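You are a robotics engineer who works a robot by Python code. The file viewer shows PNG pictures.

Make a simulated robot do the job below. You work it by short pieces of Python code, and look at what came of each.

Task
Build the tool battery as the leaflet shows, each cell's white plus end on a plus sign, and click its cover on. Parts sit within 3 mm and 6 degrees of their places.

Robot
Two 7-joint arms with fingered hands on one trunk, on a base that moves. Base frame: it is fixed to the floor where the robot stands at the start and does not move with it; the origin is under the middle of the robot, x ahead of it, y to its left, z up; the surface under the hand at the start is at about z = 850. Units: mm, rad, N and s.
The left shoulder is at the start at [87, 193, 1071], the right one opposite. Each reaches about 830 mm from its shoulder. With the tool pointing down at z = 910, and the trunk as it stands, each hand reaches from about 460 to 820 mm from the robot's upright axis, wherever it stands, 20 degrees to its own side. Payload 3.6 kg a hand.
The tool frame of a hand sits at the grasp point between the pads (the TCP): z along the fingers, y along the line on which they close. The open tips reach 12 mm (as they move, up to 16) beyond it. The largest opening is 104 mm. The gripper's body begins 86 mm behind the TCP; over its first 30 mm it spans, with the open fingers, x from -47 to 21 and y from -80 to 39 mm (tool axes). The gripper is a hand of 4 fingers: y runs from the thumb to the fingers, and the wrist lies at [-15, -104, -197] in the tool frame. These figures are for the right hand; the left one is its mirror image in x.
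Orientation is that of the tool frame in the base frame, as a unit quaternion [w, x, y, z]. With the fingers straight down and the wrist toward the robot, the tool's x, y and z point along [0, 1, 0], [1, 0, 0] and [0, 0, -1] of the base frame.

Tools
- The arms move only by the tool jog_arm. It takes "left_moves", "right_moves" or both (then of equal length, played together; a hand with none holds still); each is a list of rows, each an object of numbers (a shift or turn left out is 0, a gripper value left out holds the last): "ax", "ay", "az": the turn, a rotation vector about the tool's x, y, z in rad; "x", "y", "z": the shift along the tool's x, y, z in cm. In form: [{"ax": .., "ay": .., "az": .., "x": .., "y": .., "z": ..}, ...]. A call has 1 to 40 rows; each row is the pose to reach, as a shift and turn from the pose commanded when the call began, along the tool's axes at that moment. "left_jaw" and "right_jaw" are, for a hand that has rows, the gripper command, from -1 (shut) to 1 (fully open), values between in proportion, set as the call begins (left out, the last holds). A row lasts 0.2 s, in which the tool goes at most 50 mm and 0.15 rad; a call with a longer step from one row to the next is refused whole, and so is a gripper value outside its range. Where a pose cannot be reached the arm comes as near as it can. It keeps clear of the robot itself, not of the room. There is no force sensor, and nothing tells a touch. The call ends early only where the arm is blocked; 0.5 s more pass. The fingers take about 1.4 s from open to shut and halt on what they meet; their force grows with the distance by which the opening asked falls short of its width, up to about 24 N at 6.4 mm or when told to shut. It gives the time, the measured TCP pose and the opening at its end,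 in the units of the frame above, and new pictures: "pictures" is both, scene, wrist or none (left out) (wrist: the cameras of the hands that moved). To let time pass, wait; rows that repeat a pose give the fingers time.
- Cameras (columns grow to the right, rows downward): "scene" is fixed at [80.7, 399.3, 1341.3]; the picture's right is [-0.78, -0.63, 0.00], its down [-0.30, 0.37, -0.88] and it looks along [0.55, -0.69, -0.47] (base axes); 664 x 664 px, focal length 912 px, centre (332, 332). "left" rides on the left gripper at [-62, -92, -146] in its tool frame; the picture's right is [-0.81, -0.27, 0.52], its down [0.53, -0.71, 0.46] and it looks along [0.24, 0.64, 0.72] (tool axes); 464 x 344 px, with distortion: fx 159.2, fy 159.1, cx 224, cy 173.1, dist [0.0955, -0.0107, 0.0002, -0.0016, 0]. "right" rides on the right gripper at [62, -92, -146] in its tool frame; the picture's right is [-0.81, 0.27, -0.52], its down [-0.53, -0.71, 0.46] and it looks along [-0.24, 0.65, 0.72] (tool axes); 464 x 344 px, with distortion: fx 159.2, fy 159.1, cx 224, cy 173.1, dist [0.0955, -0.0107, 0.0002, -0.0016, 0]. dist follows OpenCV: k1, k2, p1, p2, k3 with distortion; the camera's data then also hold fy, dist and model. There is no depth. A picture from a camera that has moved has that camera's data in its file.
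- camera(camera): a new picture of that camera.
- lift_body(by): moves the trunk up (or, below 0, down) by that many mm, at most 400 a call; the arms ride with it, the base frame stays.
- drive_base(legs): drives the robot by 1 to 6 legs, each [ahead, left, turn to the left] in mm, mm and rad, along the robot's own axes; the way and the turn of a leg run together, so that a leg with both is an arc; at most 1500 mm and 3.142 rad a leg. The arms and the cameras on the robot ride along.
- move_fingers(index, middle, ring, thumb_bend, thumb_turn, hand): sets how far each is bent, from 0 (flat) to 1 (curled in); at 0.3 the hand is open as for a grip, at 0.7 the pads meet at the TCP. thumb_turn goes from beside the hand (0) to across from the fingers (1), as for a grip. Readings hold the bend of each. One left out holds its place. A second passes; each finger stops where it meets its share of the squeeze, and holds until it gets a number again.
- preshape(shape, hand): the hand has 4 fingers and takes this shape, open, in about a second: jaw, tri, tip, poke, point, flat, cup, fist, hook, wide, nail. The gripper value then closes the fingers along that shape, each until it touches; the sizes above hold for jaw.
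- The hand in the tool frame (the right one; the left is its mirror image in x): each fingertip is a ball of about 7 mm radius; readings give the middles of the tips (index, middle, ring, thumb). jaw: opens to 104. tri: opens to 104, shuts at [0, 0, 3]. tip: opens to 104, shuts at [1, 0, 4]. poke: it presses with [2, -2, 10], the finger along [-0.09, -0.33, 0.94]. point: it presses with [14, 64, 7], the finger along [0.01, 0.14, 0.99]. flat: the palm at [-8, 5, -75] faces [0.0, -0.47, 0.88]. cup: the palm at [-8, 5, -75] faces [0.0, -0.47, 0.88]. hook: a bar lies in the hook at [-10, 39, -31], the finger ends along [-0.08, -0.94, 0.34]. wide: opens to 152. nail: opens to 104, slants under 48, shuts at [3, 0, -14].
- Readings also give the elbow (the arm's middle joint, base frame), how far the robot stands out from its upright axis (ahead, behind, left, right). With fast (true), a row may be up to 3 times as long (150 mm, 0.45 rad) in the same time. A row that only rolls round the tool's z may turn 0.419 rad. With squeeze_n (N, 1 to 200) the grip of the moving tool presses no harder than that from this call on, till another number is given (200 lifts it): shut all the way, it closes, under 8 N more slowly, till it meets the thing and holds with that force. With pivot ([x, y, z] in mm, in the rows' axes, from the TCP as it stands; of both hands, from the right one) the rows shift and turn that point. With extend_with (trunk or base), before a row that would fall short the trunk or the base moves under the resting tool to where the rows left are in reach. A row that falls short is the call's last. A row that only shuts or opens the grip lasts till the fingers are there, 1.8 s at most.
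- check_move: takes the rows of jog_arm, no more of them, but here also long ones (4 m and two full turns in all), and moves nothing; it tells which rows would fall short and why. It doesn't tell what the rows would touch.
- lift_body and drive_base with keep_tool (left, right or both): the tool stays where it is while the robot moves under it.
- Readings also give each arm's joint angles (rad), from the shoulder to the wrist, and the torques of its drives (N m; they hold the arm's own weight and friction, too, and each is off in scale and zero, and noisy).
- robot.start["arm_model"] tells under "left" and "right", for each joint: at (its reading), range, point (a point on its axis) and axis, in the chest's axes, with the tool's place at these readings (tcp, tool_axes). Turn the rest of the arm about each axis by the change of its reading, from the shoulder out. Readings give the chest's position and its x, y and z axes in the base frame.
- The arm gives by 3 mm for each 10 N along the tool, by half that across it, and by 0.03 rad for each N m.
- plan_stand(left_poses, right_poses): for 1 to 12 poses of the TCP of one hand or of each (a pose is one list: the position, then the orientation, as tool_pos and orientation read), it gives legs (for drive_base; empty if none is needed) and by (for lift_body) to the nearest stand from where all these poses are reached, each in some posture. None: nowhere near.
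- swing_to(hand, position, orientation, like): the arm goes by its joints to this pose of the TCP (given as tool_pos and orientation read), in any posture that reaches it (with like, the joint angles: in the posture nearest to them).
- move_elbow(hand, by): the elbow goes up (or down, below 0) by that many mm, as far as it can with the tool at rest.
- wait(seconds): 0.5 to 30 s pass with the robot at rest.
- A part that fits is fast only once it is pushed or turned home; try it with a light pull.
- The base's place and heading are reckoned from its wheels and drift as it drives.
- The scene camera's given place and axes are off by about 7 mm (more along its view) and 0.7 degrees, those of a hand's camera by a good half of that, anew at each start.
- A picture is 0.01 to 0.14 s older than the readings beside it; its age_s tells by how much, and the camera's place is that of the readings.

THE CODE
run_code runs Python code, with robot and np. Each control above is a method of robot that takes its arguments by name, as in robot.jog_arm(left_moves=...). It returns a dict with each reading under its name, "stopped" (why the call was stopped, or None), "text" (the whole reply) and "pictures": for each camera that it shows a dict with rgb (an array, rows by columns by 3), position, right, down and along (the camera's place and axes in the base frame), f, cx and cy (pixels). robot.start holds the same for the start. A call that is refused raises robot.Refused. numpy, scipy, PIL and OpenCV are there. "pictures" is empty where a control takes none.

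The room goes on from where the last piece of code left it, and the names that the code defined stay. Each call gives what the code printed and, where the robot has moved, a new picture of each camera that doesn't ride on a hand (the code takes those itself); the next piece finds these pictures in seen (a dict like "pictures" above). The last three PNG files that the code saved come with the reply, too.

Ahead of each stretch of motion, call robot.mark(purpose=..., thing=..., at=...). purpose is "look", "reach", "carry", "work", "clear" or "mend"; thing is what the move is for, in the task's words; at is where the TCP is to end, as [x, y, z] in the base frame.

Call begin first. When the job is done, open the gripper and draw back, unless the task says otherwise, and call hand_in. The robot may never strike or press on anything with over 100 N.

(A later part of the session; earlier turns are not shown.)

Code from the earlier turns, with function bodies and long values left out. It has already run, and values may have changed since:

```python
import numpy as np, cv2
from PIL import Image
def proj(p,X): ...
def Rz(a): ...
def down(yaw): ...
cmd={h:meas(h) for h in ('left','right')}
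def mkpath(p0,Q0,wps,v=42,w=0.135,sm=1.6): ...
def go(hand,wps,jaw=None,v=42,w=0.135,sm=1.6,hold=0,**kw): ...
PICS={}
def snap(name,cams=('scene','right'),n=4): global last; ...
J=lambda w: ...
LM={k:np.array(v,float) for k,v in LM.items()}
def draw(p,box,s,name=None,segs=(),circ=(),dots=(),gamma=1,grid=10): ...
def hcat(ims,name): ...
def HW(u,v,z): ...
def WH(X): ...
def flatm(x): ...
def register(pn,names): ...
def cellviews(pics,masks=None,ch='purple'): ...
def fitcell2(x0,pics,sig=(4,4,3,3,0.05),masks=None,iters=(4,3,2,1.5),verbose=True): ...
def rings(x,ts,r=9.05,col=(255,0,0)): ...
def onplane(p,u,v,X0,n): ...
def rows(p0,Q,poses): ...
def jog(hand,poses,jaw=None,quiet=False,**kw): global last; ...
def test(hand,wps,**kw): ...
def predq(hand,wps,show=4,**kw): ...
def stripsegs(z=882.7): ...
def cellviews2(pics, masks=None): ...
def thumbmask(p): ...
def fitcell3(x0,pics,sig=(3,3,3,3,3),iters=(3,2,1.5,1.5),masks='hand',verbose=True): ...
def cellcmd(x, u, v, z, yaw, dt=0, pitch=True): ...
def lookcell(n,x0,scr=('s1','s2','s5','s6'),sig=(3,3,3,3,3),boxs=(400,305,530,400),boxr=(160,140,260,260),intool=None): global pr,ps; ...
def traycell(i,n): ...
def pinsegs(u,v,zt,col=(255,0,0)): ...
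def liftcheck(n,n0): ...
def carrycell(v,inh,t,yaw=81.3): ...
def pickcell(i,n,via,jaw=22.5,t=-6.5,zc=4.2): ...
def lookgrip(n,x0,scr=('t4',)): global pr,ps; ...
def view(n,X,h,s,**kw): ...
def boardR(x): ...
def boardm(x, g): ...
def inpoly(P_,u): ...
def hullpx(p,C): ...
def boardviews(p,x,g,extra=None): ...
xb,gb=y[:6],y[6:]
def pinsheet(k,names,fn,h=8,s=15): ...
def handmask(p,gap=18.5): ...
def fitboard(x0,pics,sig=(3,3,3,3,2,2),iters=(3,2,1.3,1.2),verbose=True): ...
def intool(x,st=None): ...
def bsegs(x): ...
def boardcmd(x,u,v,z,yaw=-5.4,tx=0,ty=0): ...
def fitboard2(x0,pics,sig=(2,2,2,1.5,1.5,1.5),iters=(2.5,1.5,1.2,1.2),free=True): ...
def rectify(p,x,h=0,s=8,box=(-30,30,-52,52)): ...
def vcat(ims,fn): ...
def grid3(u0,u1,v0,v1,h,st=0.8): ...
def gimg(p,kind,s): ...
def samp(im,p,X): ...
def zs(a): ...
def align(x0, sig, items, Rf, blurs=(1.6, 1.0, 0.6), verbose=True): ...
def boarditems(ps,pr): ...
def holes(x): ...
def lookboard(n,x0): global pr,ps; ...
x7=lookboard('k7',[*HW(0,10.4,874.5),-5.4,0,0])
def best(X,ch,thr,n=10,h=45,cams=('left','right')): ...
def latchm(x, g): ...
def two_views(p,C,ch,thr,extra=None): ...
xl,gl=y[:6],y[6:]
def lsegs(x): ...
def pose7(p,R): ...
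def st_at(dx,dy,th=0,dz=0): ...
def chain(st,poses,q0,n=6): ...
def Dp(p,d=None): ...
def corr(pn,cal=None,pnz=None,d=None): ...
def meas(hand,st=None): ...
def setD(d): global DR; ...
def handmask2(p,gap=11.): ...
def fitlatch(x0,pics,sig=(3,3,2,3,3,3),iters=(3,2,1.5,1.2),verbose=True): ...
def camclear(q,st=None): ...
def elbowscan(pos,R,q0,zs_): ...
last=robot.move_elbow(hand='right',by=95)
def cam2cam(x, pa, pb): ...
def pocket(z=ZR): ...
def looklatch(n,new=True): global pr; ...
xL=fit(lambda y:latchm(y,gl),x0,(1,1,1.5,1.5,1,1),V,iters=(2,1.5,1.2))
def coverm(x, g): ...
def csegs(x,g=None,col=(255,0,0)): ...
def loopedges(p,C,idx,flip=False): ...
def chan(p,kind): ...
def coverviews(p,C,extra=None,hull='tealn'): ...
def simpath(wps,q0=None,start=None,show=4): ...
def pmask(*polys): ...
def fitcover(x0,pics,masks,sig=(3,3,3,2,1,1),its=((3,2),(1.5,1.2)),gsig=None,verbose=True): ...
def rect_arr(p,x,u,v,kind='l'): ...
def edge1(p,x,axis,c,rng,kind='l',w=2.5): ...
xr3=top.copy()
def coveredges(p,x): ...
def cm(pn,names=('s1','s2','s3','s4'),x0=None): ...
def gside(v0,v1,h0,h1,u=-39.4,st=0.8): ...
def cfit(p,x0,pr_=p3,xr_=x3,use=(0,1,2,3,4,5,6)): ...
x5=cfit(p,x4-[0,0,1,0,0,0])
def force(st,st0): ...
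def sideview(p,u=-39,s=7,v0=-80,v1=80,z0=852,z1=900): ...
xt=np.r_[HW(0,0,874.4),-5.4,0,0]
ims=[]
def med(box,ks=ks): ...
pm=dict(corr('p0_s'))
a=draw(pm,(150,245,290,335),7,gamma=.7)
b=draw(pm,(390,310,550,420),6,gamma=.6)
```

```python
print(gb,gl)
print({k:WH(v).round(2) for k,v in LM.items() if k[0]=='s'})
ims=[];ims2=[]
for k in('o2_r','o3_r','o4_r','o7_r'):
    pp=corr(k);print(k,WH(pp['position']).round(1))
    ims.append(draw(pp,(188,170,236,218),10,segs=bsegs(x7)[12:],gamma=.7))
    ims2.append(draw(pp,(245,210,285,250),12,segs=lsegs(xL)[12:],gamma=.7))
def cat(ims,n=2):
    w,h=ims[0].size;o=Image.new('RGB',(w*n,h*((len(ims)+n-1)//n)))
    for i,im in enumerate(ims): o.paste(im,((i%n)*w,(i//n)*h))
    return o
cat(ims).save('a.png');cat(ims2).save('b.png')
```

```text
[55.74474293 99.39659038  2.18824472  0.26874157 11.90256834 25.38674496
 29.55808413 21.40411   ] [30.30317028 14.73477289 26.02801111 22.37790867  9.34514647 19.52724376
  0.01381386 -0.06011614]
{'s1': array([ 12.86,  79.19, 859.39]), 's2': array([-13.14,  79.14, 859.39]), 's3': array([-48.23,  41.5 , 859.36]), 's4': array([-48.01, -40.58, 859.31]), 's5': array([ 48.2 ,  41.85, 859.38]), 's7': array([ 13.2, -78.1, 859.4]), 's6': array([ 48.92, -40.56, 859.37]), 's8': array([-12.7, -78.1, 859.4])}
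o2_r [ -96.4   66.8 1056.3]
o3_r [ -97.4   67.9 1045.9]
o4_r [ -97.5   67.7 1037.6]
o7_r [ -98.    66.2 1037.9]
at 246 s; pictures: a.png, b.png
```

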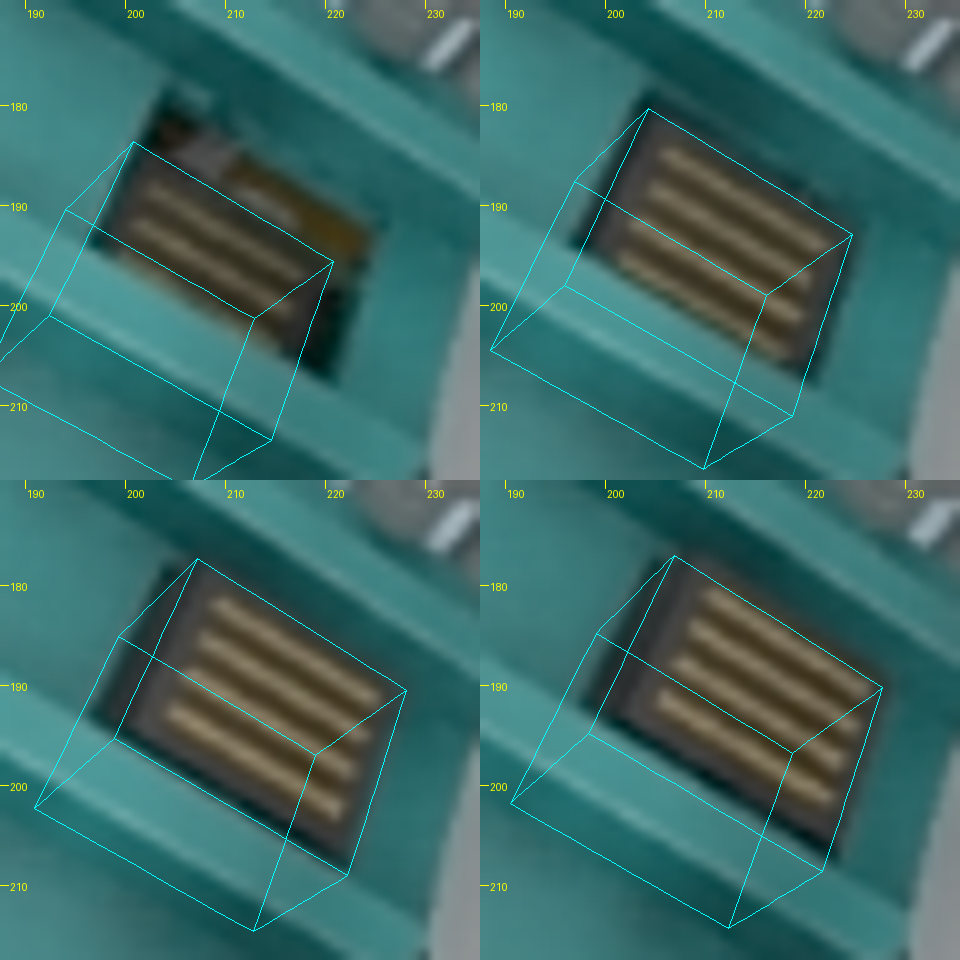

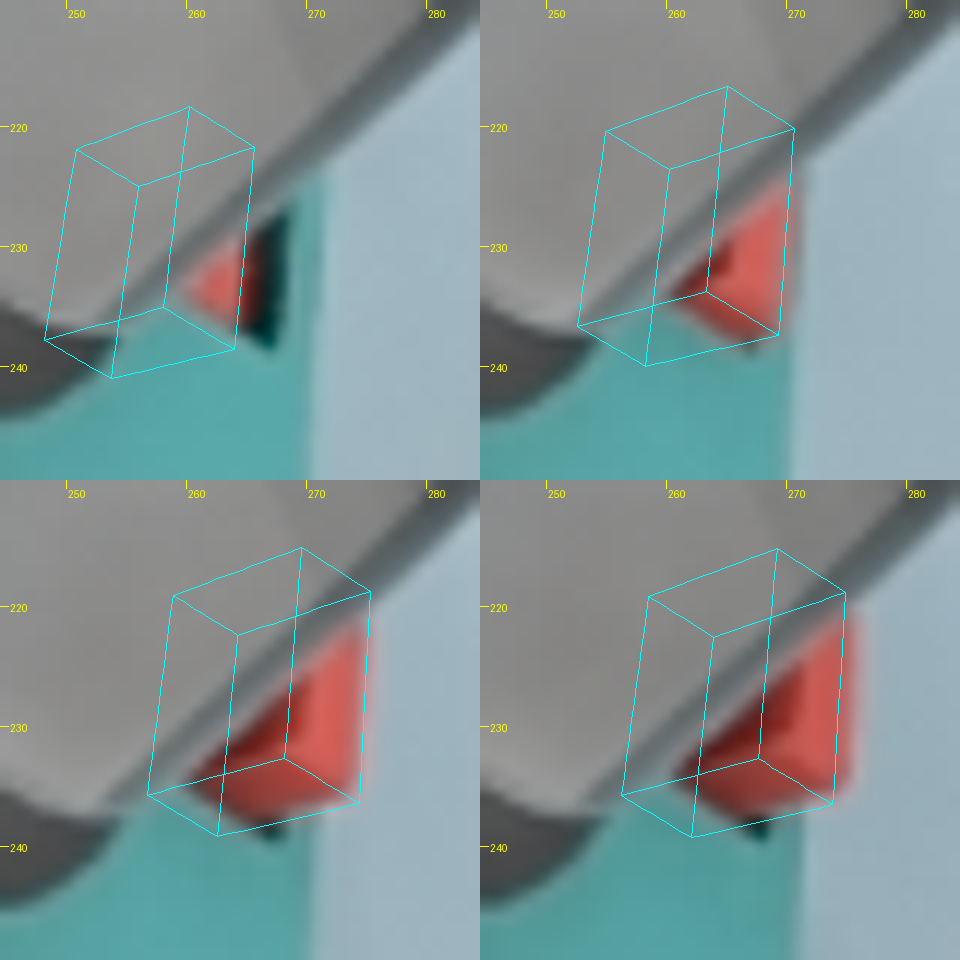

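```python
ims=[]
for k in('o3_r','o4_r','o6_r','o7_r'):
    ims.append(sideview(corr(k),u=-39.3,s=6,z0=845,z1=892))
vcat(ims,'a.png')
# height change of the block, the tab and the housing's corner against picture o4
p4=corr('o4_r')
def zfit(k,G,name):
    x0=np.r_[HW(0,0,0),-5.4,0,0]
    x=align(x0,[.3,.3,5,.01,.01,.01],[(p4,x0,corr(k),G,'l',1)],boardR,verbose=False);print(k,name,(x-x0)[:3].round(2))
Gblock=grid3(-11,10,9,34,895.8);Gtab=np.r_[grid3(-12,2,-64,-54,899.7)]
Gh=np.r_[gside(-74,-58,850,868,u=-39.3)];Gcv=grid3(-28,44,44,67,889.5);Gbr=grid3(-56,-43,-52,-34,859.4)
for k in('o5_r','o6_r','o7_r'):
    for G,n in((Gblock,'block'),(Gtab,'tab'),(Gh,'housing corner'),(Gcv,'cover'),(Gbr,'bracket')): zfit(k,G,n)
```

```text
o5_r block [-0.    0.05  0.31]
o5_r tab [0.11 0.08 0.41]
o5_r housing corner [0.15 0.05 0.41]
o5_r cover [ 0.01 -0.09 -0.05]
o5_r bracket [-0.02  0.02 -0.05]
o6_r block [-0.05 -0.02  0.28]
o6_r tab [0.27 0.23 0.7 ]
o6_r housing corner [0.12 0.04 0.32]
o6_r cover [ 0.04 -0.11  0.12]
o6_r bracket [-0.12 -0.    0.06]
o7_r block [-0.08 -0.27  2.65]
o7_r tab [0.14 0.11 2.59]
o7_r housing corner [0.07 0.01 2.12]
o7_r cover [ 0.06 -0.19  2.26]
o7_r bracket [-0.09 -0.02  0.29]
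at 246 s; pictures: a.png
```

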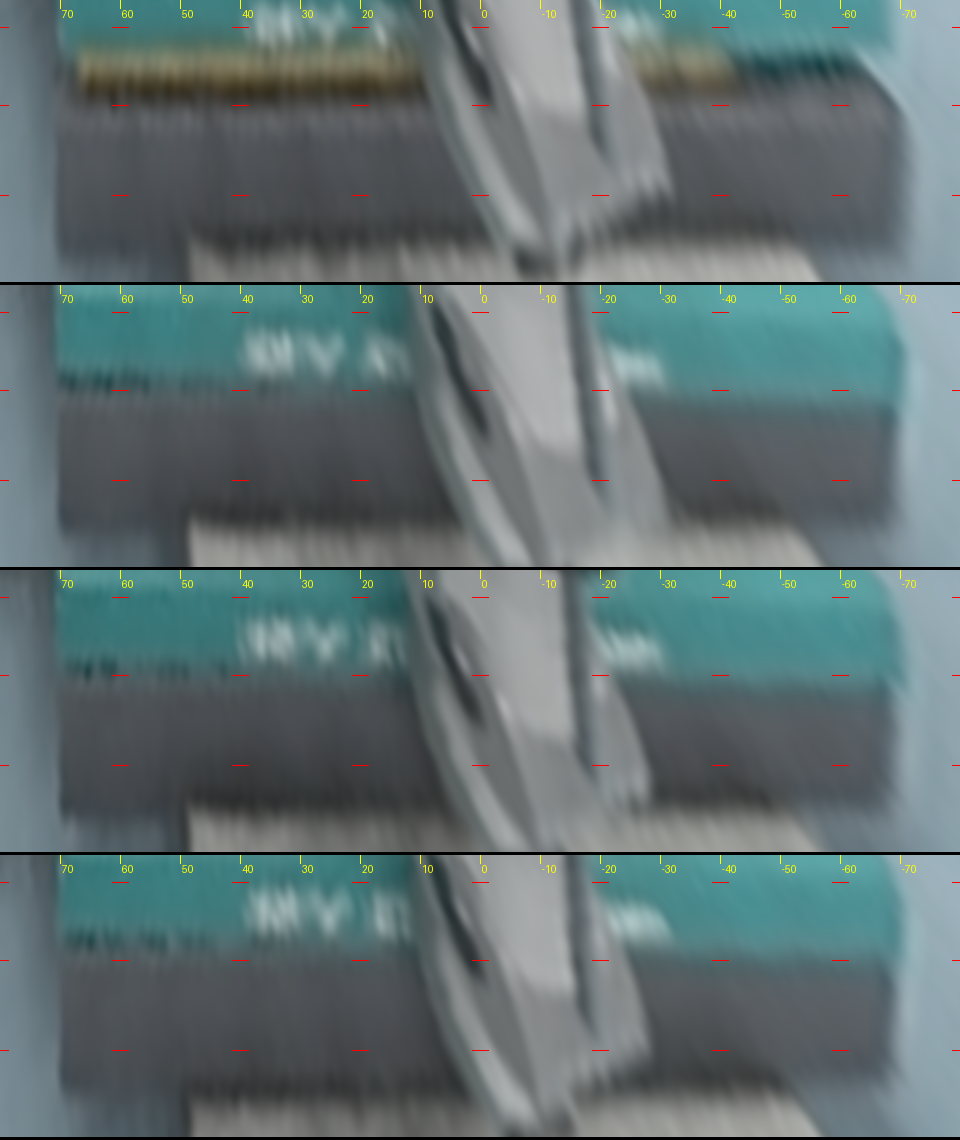

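```python
robot.mark(purpose='work',thing='cover',at=[float(a) for a in HW(0,5,900).round()])
pc,Rc_=cmd['right']
go('right',[(np.r_[pc[:2],884.8],Rc_,2.5)],sm=1.0)
print(force(last,PICS['o2_r']['st']))
pc,Rc_=cmd['right']
jog('right',[(pc,Rc_),(pc+[0,0,1],Rc_),(pc+[0,0,7],Rc_),(pc+[0,0,16],Rc_),(pc+[0,0,21],Rc_)],jaw=J(88))
snap('o8',('right',))
p=register('o8_r',['s1','s2','s3','s4'])
x8=cfit(p,x5,use=(0,1,2,3,4,5))
vcat([sideview(corr(k),u=-39.3,s=6,z0=845,z1=895) for k in('o4_r','o8_r')],'a.png')
draw(p,(120,140,290,290),5.6,'b.png',gamma=.7)
```

```text
t=247.0 stop=None pos=[ 480.1774673  -330.70363075  886.1       ] err=[-2.1 -0.9  1.3] roterr=[-0.23 -0.29 -0.08] yaw=-5.2 w=70.0
  q [1.82, 2.274, -1.391, 2.368, 1.48, -0.714, 0.295] tq [-0.51, 5.98, 6.25, 0.77, -0.45, 0.89, 0.07] elb [97.8, -332.1, 1139.2] chest [248.0, 115.2, 1087.1]
  tips [[9.1, 45.2, 3.5], [-9.2, 44.4, 4.3], [-24.3, -3.9, -65.3], [0.6, -43.7, 2.5]] [0.41, 0.41, 1.0, 0.47, 0.99]
(array([-3.2,  0.9,  3.8]), array([ 0.04,  0.22, -0.21,  0.2 , -0.36,  0.45, -0.05]))
t=249.3 stop=None pos=[ 479.37677038 -331.10223387  905.8       ] err=[-2.9 -1.3  0. ] roterr=[-0.23 -0.29 -0.08] yaw=-5.2 w=87.2
  q [1.836, 2.293, -1.319, 2.368, 1.562, -0.775, 0.26] tq [-0.97, 5.62, 5.64, 0.43, -0.22, 0.57, 0.04] elb [93.9, -326.5, 1139.9] chest [247.8, 115.6, 1085.8]
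  tips [[8.8, 50.3, 4.6], [-7.7, 51.4, 3.7], [-24.6, -7.4, -55.8], [0.0, -52.1, 2.8]] [0.37, 0.36, 0.95, 0.37, 0.98]
o8_r [ 1.7 -0.6 -0.1] res [0.0, 0.0, 0.0, 0.1, 0.1, -0.0, -0.0, -0.2]
x [483.31, -335.02, 888.64, -5.92, -0.65, -0.04] sd [0.21, 0.17, 0.32, 0.17, 0.29, 0.39] ncc [0.99, 0.91, 1.0, 0.98, 0.8, 0.98]
  housing frame [ -0.52   0.58 888.64] [-5.92 -0.65 -0.04]
at 249 s; pictures: scene, a.png, b.png
```

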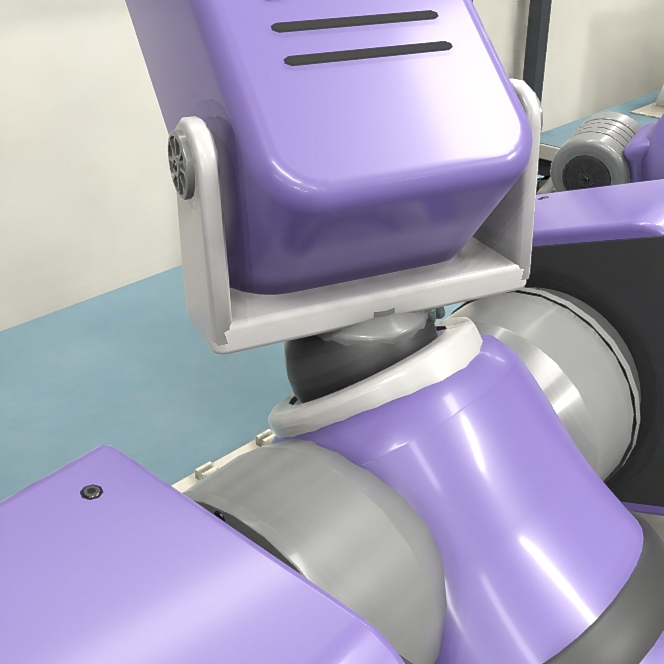

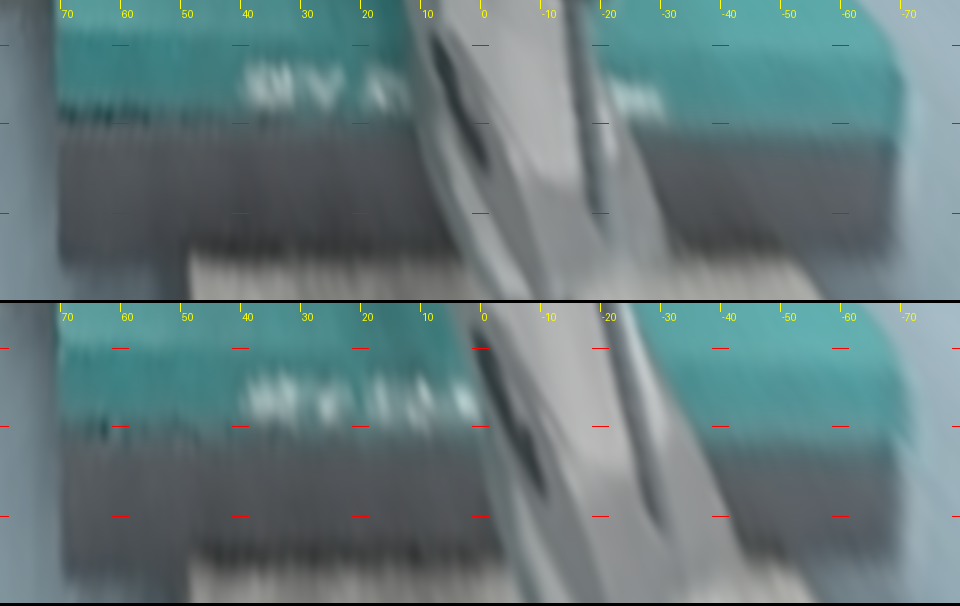

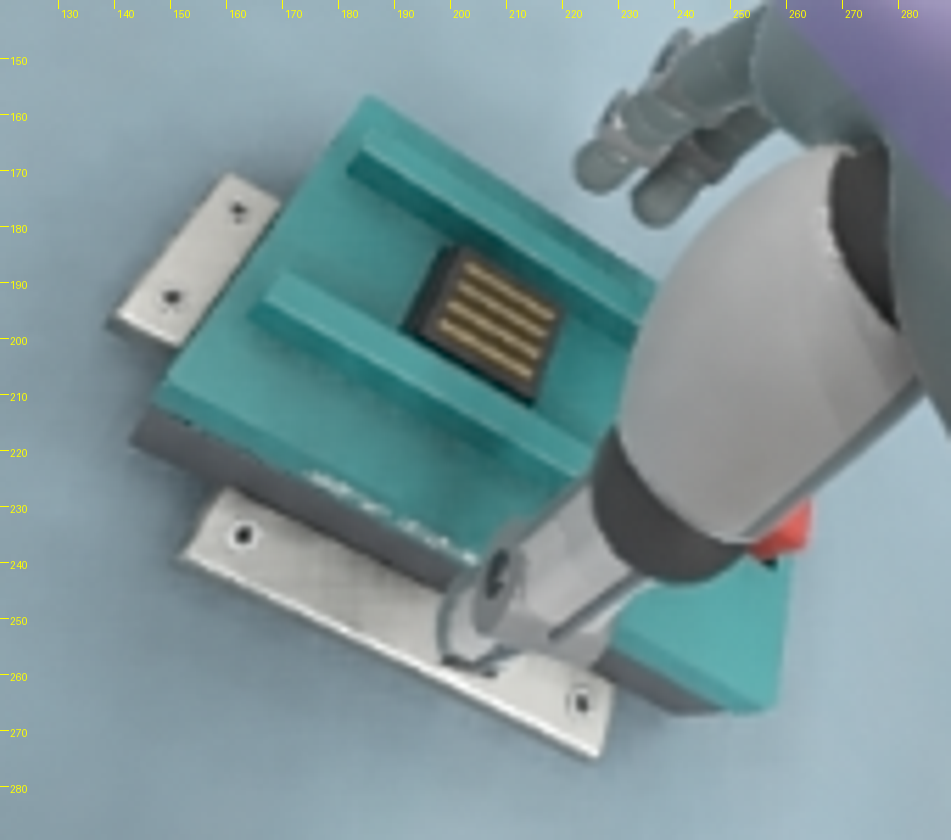

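```python
pc,Rc_=cmd['right']
g=pc+Rz(-5.4)@[2.6,0,-2.3]
jog('right',[((pc+g)/2,Rc_),(g,Rc_),(g,Rc_)],jaw=-1,squeeze_n=14)
st0=dict(last)
snap('o9',('right',))
pc,Rc_=cmd['right']
go('right',[(np.r_[pc[:2],897],Rc_,3),(np.r_[pc[:2],884],Rc_,3)],sm=1.0)
print(force(last,st0),force(last,PICS['o2_r']['st']))
snap('o10',('right',))
p=register('o10_r',['s1','s2','s3','s4'])
x10=cfit(p,x8,use=(0,1,2,3,4))
a=draw(PICS['o9_r'],(135,140,285,280),3.3,gamma=.7);b=draw(PICS['o10_r'],(135,140,285,280),3.3,gamma=.7)
hcat([a,b],'a.png')
vcat([sideview(corr(k),u=-39.3,s=6,z0=845,z1=895) for k in('o8_r','o10_r')],'b.png')
```

```text
t=250.4 stop=None pos=[ 482.38025647 -329.10747291  903.9       ] err=[-2.5  0.9  0.4] roterr=[-0.07 -0.3  -0.08] yaw=-5.2 w=60.9
  q [1.831, 2.281, -1.319, 2.365, 1.55, -0.771, 0.272] tq [-0.75, 5.56, 6.08, 0.91, -0.27, 0.47, 0.08] elb [99.8, -331.9, 1140.1] chest [247.8, 115.6, 1085.8]
  tips [[9.2, 33.5, 3.9], [-9.2, 38.0, 4.6], [-24.6, -7.4, -55.8], [-0.4, -38.4, 2.4]] [0.49, 0.46, 0.95, 0.46, 0.99]
t=252.5 stop=None pos=[ 484.27903185 -329.81078796  900.1       ] err=[-0.6  0.2 16.1] roterr=[-0.13  0.11 -0.32] yaw=-5.5 w=43.8
  q [1.813, 2.265, -1.332, 2.356, 1.529, -0.756, 0.288] tq [-7.96, 1.12, -5.01, 2.22, -0.27, -2.36, -0.35] elb [101.5, -334.1, 1143.5] chest [248.1, 116.6, 1086.2]
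  tips [[8.2, 27.4, 3.7], [-8.5, 25.8, 3.0], [-24.7, -5.6, -64.9], [-0.9, -31.0, 1.3]] [0.55, 0.56, 1.0, 0.5, 1.0]
(array([  6.5,  -1.4, -37.7]), array([ 0.21, -0.01, -0.12, -0.06,  0.13, -0.07, -0.14])) (array([  3.5,  -0. , -35.1]), array([ 0.2 ,  0.05, -0.15,  0.08, -0.14,  0.05, -0.18]))
o10_r [ 2.6  1.  -0.4] res [-0.0, 0.2, -0.1, 0.1, 0.1, -0.2, -0.1, -0.3]
x [485.38, -335.66, 887.59, -5.05, -2.87, -4.18] sd [0.21, 0.18, 0.31, 0.2, 0.38, 0.67] ncc [0.98, 0.85, 0.99, 0.98, 0.69]
  housing frame [  1.6    0.14 887.59] [-5.05 -2.87 -4.18]
at 253 s; pictures: scene, a.png, b.png
```

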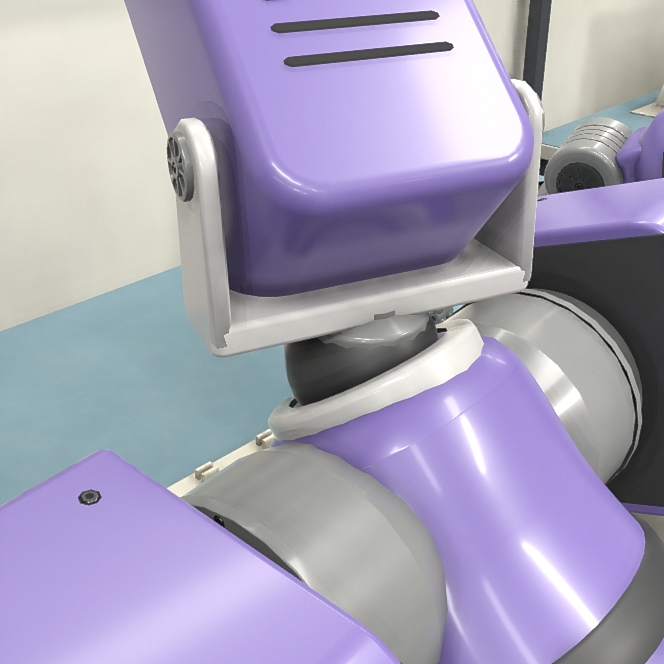

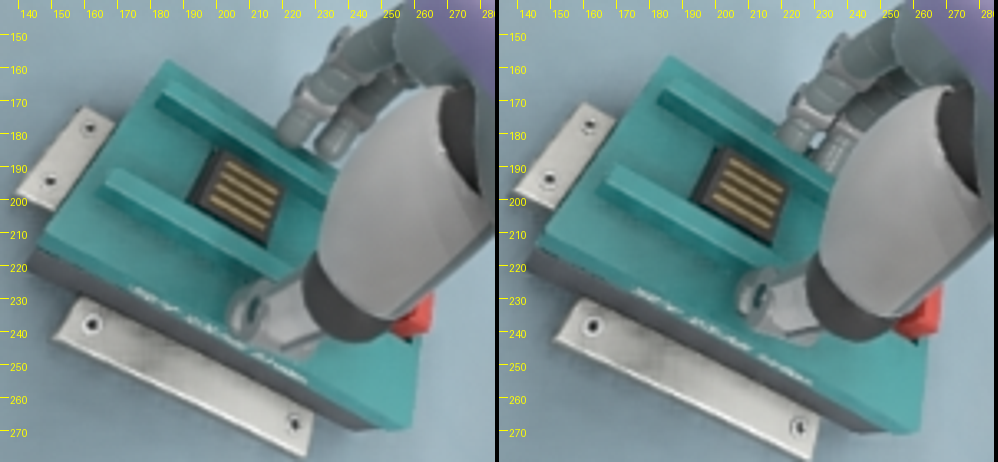

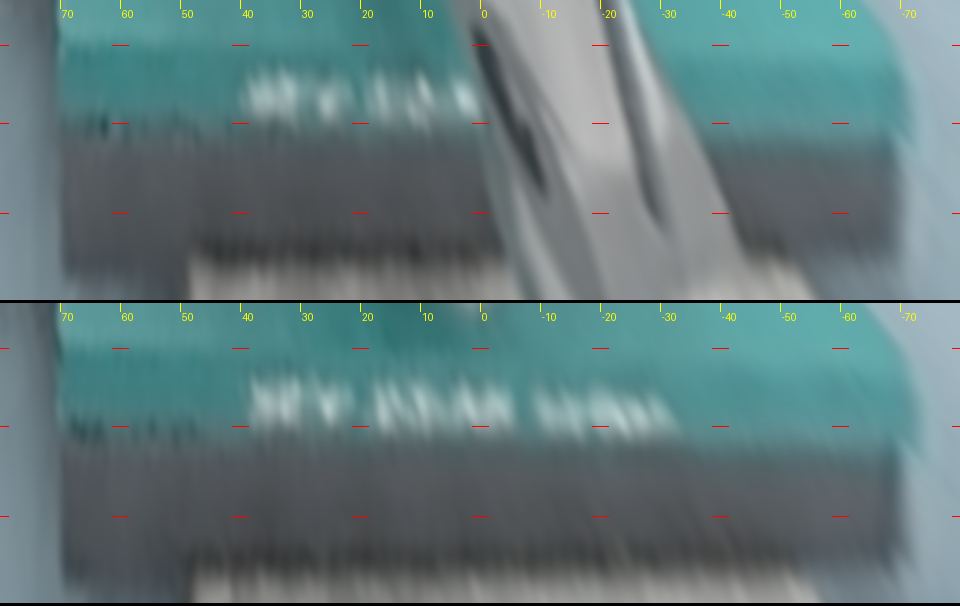

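```python
p9=register('o9_r',['s1','s2','s3','s4'])
def zf(ref,k,G,name,sig=[.3,.3,5]):
    x0=np.r_[HW(0,0,0),-5.4,0,0]
    x=align(x0,list(sig)+[.01,.01,.01],[(corr(ref),x0,corr(k),G,'l',1)],boardR,verbose=False);return name,(x-x0)[:3].round(2).tolist()
Gcr=grid3(-44,-20,-75,-58,889);Gtx=gside(-34,40,878,886,u=-39.3)
SET=((Gblock,'block'),(Gtab,'tab'),(Gh,'hous'),(Gcv,'coverL'),(Gcr,'coverR'),(Gtx,'text'),(Gbr,'bracket'))
for ref,k in(('o9_r','o10_r'),('o8_r','o9_r')):
    print(ref,k,[zf(ref,k,G,n) for G,n in SET])
```

```text
o9_r [ 2.9 -1.1  0.4] res [-0.0, -0.1, 0.1, -0.1, 0.0, 0.1, 0.1, -0.2]
o9_r o10_r [('block', [0.04, 0.15, 0.66]), ('tab', [0.95, 0.66, 2.45]), ('hous', [-0.12, -0.04, 0.54]), ('coverL', [-0.03, -0.09, 0.68]), ('coverR', [0.0, -0.0, 0.79]), ('text', [0.14, -0.03, 0.79]), ('bracket', [-0.05, -0.03, 0.74])]
o8_r o9_r [('block', [0.01, 0.0, -0.64]), ('tab', [1.78, 1.14, 1.72]), ('hous', [-0.22, -0.07, -0.11]), ('coverL', [-0.05, 0.04, -0.39]), ('coverR', [-0.04, -0.01, -0.16]), ('text', [1.17, 0.61, -0.92]), ('bracket', [-0.19, -0.03, -0.49])]
at 253 s; pictures: none, as the robot has not moved
```

```python
pc,Rc_=cmd['right']
go('right',[(np.r_[pc[:2],878],Rc_,3)],sm=1.0)
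print(force(last,st0),force(last,PICS['o2_r']['st']))
snap('o11',('right',))
p=register('o11_r',['s1','s2','s3','s4'])
for ref,k in(('o10_r','o11_r'),):
    print(ref,k,[zf(ref,k,G,n) for G,n in SET])
vcat([sideview(corr(k),u=-39.3,s=6,z0=845,z1=895) for k in('o10_r','o11_r')],'b.png')
draw(p,(120,140,290,290),5.6,'a.png',gamma=.7)
```

```text
time: 253.9
left_tool_pos: [629.4, 438.9, 1021.5]
left_orientation: [0.002, 0.707, 0.707, 0.001]
left_grip_width: 43.9
left_shape: nail
left_bend: [0.63, 0.93, 0.95, 0.41, 1.0]
left_fingertips: [[-0.7, 29.2, -14.8], [8.1, -3.6, -46.9], [25.3, -6.5, -56.0], [-1.4, -29.8, -14.5]]
left_joint angles: [2.272, 1.466, -1.15, 2.176, 1.461, -1.504, 0.702]
left_joint torques: [8.23, -0.56, 6.93, -1.94, -0.44, 0.69, 0.15]
left_elbow: [320.4, 615.8, 1092.9]
right_tool_pos: [492.9, -326.7, 899.9]
right_orientation: [0.003, 0.739, 0.673, -0.001]
right_grip_width: 42.3
right_shape: tri
right_bend: [0.56, 0.56, 1.0, 0.55, 1.0]
right_fingertips: [[8.5, 25.8, 3.8], [-8.5, 25.8, 3.0], [-24.8, -5.3, -66.0], [-0
t=253.9 stop=stopped in row 3 (right hand): the arm was blocked; the commanded pose is now the measured one pos=[ 485.47903002 -329.81288236  899.9       ] err=[ 0.6  0.2 21.9] roterr=[-0.36  0.36 -0.33] yaw=-5.5 w=42.3
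  q [1.803, 2.265, -1.318, 2.356, 1.531, -0.759, 0.295] tq [-1.39, 4.76, 3.67, 1.02, -0.42, 0.1, 0.04] elb [104.7, -331.9, 1145.8] chest [246.5, 116.4, 1085.0]
  tips [[8.5, 25.8, 3.8], [-8.5, 25.8, 3.0], [-24.8, -5.3, -66.0], [-0.4, -31.9, 2.5]] [0.56, 0.56, 1.0, 0.55, 1.0]
(array([ 1.9, -0.6, -7.1]), array([ 0.65,  0.11, -0.49,  0.03, -0.05,  0.03,  0.02])) (array([-1.1,  0.7, -4.6]), array([ 0.64,  0.17, -0.52,  0.16, -0.32,  0.15, -0.03]))
o11_r [ 1.7 -0.1  0.3] res [-0.2, 0.0, -0.0, -0.1, 0.1, -0.0, 0.2, -0.1]
o10_r o11_r [('block', [0.37, 0.35, 1.0]), ('tab', [0.42, 0.27, -0.28]), ('hous', [0.42, 0.12, 0.34]), ('coverL', [0.15, 0.01, 0.92]), ('coverR', [0.42, 0.12, -0.58]), ('text', [0.51, 0.36, 0.73]), ('bracket', [0.31, 0.1, -0.55])]
at 254 s; pictures: scene, b.png, a.png
```

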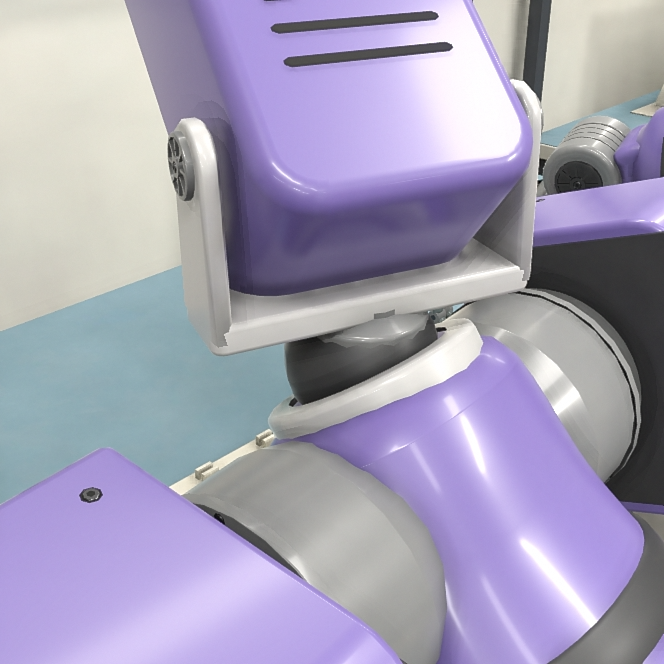

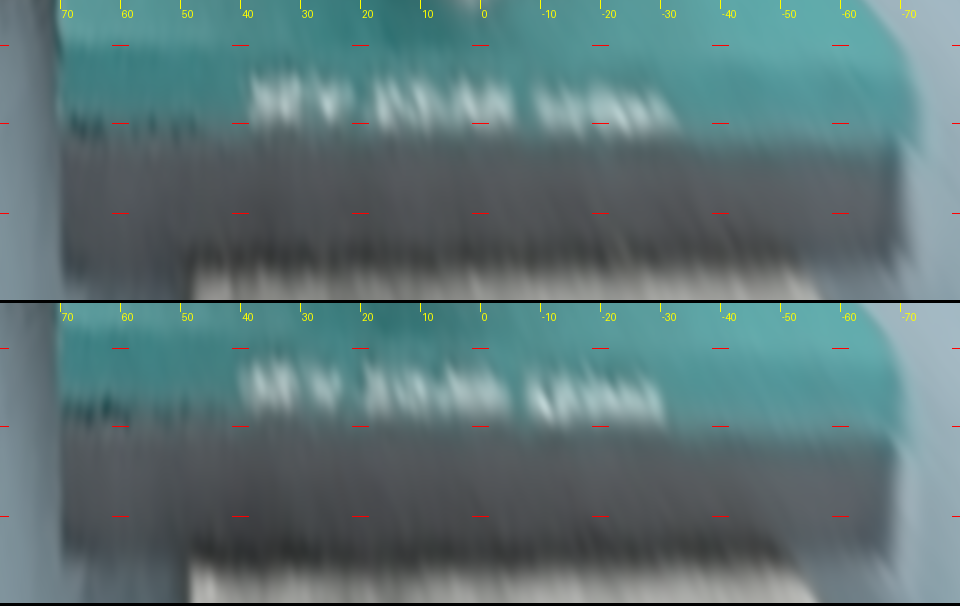

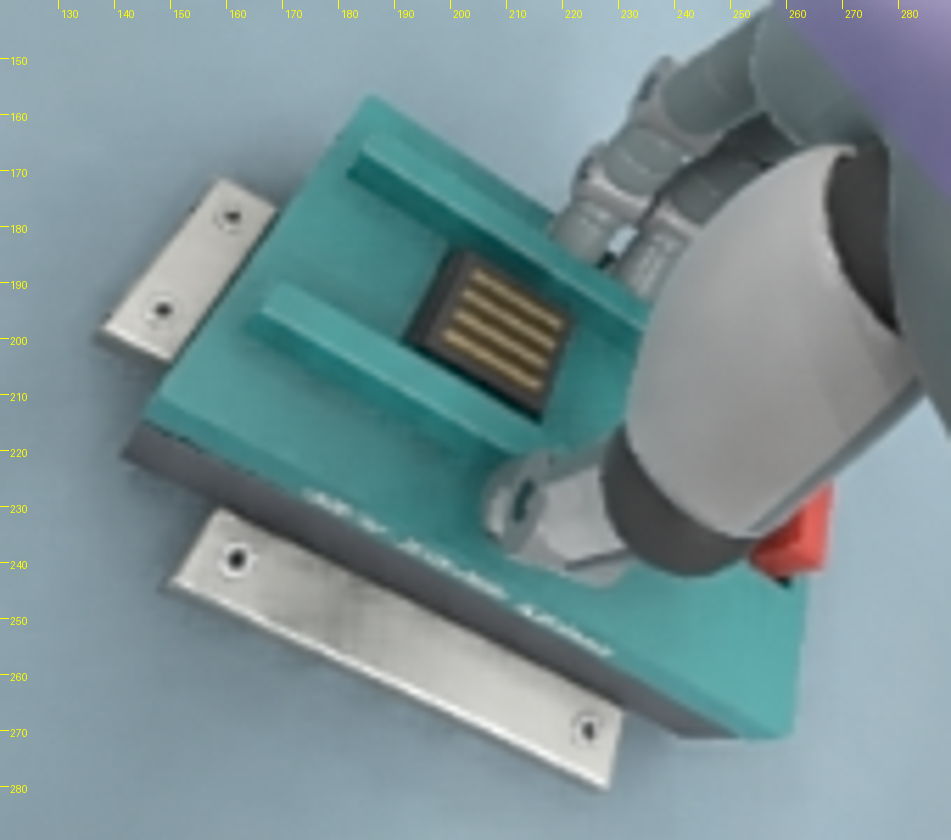

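```python
cmd['right']=meas('right')
pc,Rc_=cmd['right'];P_seat=(pc.copy(),Rc_.copy())
robot.mark(purpose='work',thing='cover',at=[float(a) for a in (pc+[0,0,5]).round()])
go('right',[(pc+[0,0,5.5],Rc_,3)],sm=1.0)
print(force(last,PICS['o8_r']['st']))
snap('o12',('right',))
p=register('o12_r',['s1','s2','s3','s4'])
for ref,k in(('o11_r','o12_r'),):
    print(ref,k,[zf(ref,k,G,n) for G,n in SET])
vcat([sideview(corr(k),u=-39.3,s=6,z0=845,z1=895) for k in('o11_r','o12_r')],'b.png')
draw(p,(120,140,290,290),5.6,'a.png',gamma=.7)
```

```text
t=254.7 stop=None pos=[ 483.57833478 -330.20956562  901.1       ] err=[-1.9 -0.4 -4.3] roterr=[ 0.08 -0.08  0.  ] yaw=-5.5 w=41.5
  q [1.805, 2.271, -1.312, 2.363, 1.534, -0.761, 0.295] tq [0.29, 5.68, 7.12, 0.67, -0.34, 1.25, 0.1] elb [98.4, -332.8, 1145.0] chest [247.8, 115.7, 1085.2]
  tips [[9.5, 26.8, 4.5], [-9.0, 27.3, 3.7], [-25.3, -4.3, -65.2], [0.2, -30.7, 3.4]] [0.55, 0.55, 1.0, 0.55, 1.0]
(array([0.5, 1. , 4.7]), array([ 0.11,  0.05, -0.08,  0.12, -0.26,  0.05, -0.03]))
o12_r [ 1.9 -0.5  0. ] res [-0.1, 0.0, -0.0, 0.1, 0.1, 0.0, 0.1, -0.3]
o11_r o12_r [('block', [-0.01, -0.04, 0.34]), ('tab', [-0.18, -0.13, 0.02]), ('hous', [-0.11, -0.04, 0.71]), ('coverL', [-0.0, -0.01, 0.36]), ('coverR', [-0.08, -0.02, 0.2]), ('text', [0.01, -0.04, 0.36]), ('bracket', [-0.12, -0.04, 0.29])]
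at 255 s; pictures: scene, b.png, a.png
```

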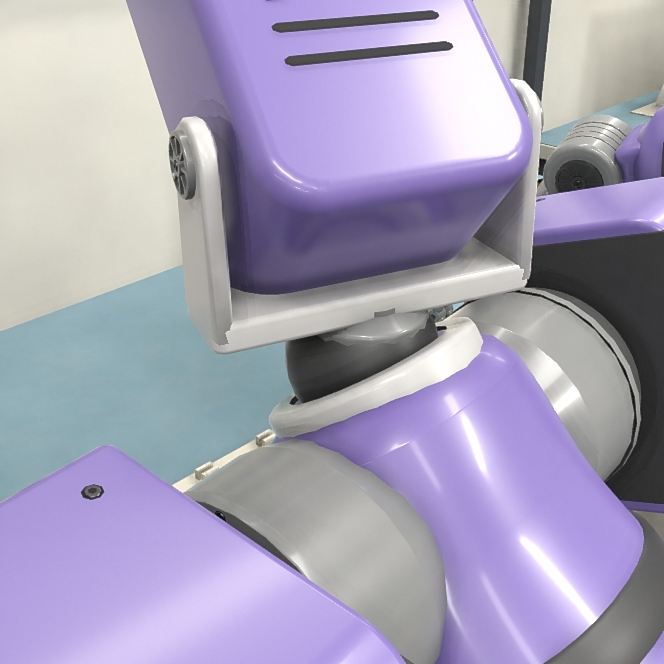

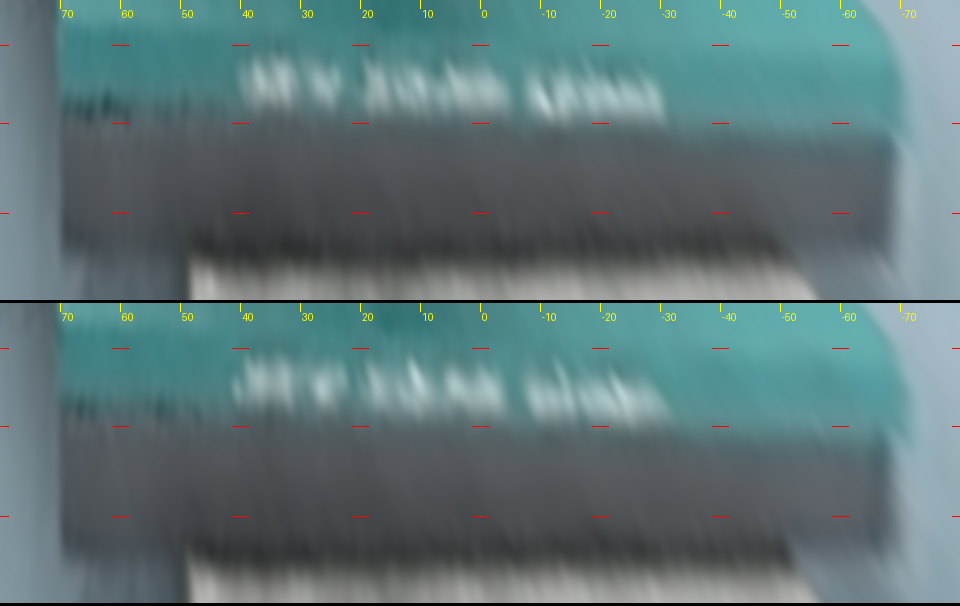

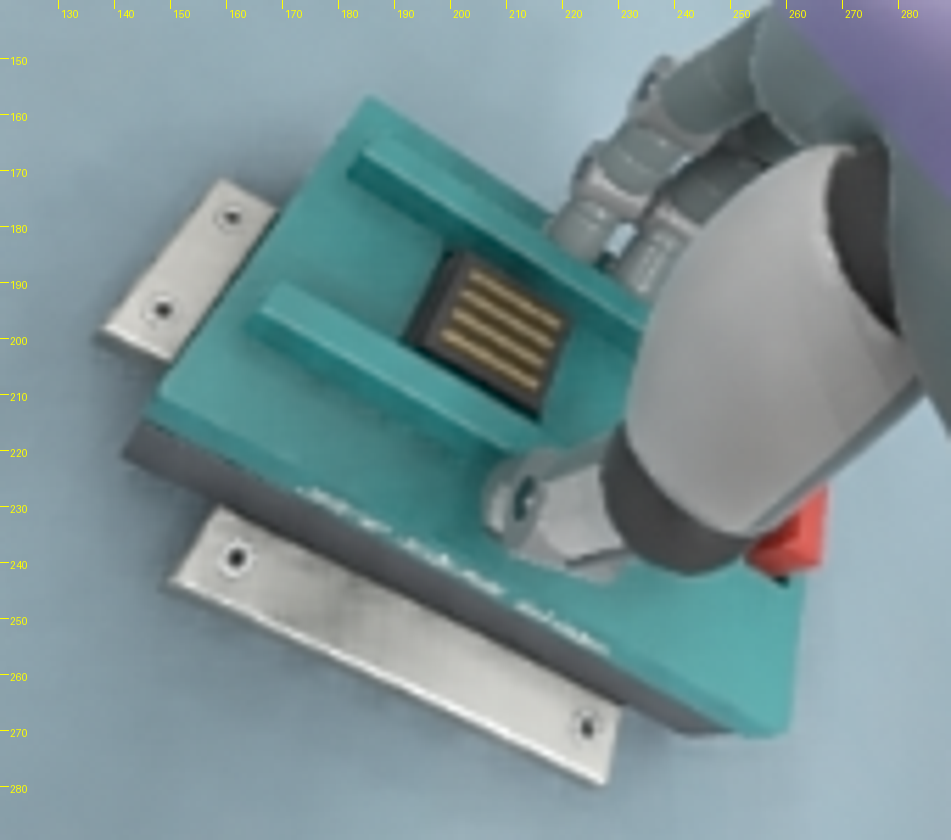

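```python
pc,Rc_=cmd['right']
end=np.array([495,-450,975.])
robot.mark(purpose='clear',thing='cover',at=[float(a) for a in end])
wps=[(pc+[0,0,32],Rc_,14),(end,down(-5.4))]
test('right',wps);simpath(wps)
ps=[(pc-[0,0,2],Rc_),(pc-[0,0,2],Rc_)]+mkpath(pc-[0,0,2],Rc_,wps)
jog('right',ps,jaw=1)
snap('o13',('right',))
p=corr('o13_r')
xs=np.r_[HW(-0.3,0.6,888.8-13.06),-6.1,0,0]
draw(p,(60,100,260,260),4.8,'a.png',dots=[LM[k] for k in LM if k[0]=='s'],gamma=.7)
```

```text
7 rows: every row is in reach
   0 [ 1.82  2.3  -1.29  2.36  1.59 -0.79  0.25] 0.0 [  93. -329. 1145.]
   4 [ 1.86  2.23 -1.17  2.05  1.84 -0.98 -0.06] 0.0 [ 105. -339. 1136.]
   6 [ 1.87  2.16 -1.14  1.84  1.9  -1.06 -0.2 ] 0.0 [ 123. -351. 1130.]
  leaflet 134
t=257.1 stop=None pos=[ 498.56869769 -450.33591169  971.8       ] err=[ 3.6 -0.3 -3.2] roterr=[ 0.23 -0.25  0.03] yaw=-5.4 w=96.6
  q [1.838, 2.147, -1.134, 1.836, 1.906, -1.035, -0.194] tq [0.04, 6.24, 7.16, 0.41, -0.11, 0.56, 0.1] elb [129.3, -353.8, 1132.5] chest [248.1, 115.4, 1084.5]
  tips [[8.2, 57.1, 2.8], [-8.9, 59.7, 4.3], [-25.0, -6.4, -54.6], [0.1, -59.2, 1.0]] [0.31, 0.3, 0.95, 0.35, 0.97]
at 257 s; pictures: scene, a.png
```

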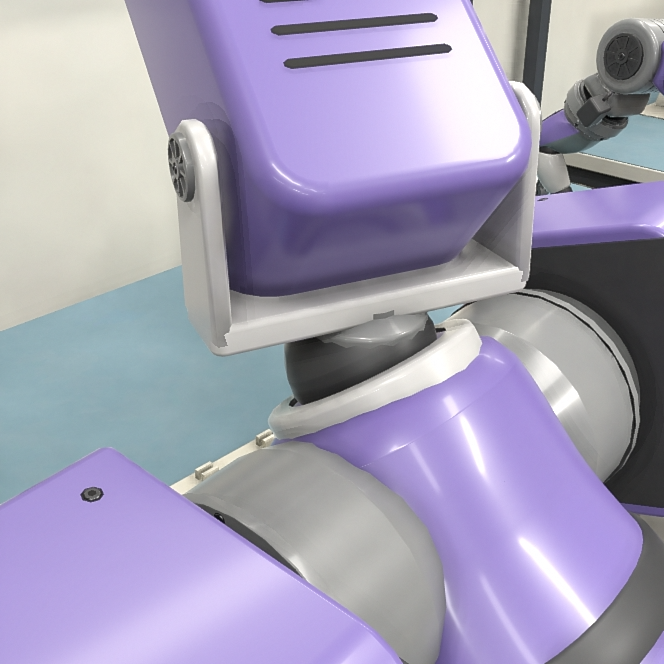

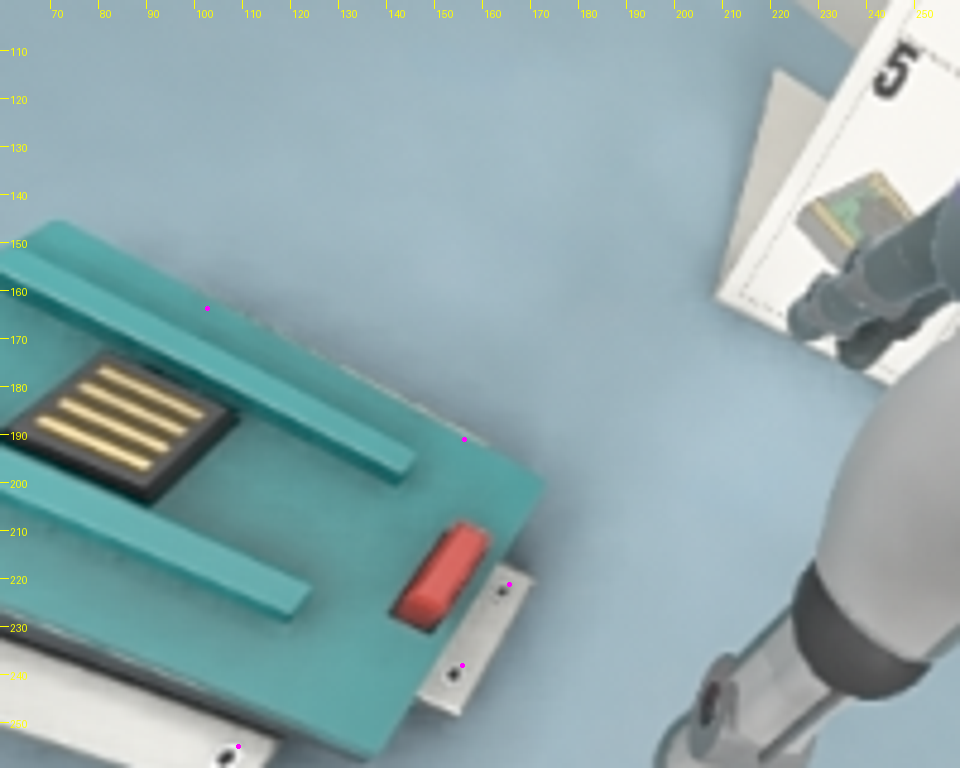

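```python
print(proj(corr('o13_r'),[LM[k] for k in('s3','s4','s7','s8')]))
try:
    p13=register('o13_r',['s3','s4','s7','s8'])
except Exception as e:
    print(e);p13=register('o13_r',['s4','s7','s8'])
print(WH(p13['position']))
draw(p13,(0,130,190,280),5,'a.png',dots=[LM[k] for k in LM if k[0]=='s'],gamma=.7)
xt=np.r_[HW(0,0,888.5),-5.4,0,0]
vcat([rectify(corr(k),xt,0,6,(-54,48,-82,78)) for k in('o12_r','o13_r')],'b.png')
```

```text
[[ 26.5925209  226.06702402]
 [109.26499744 255.00512996]
 [165.74445978 221.32135475]
 [155.9553251  238.1607559 ]]
o13_r [ 2.3 -0.8  0.8] res [-0.2, 0.2, 0.1, -0.2, 0.2, -0.1, 0.3, -0.3]
[ -69.95123168  -53.20669822 1122.79640629]
at 257 s; pictures: a.png, b.png
```

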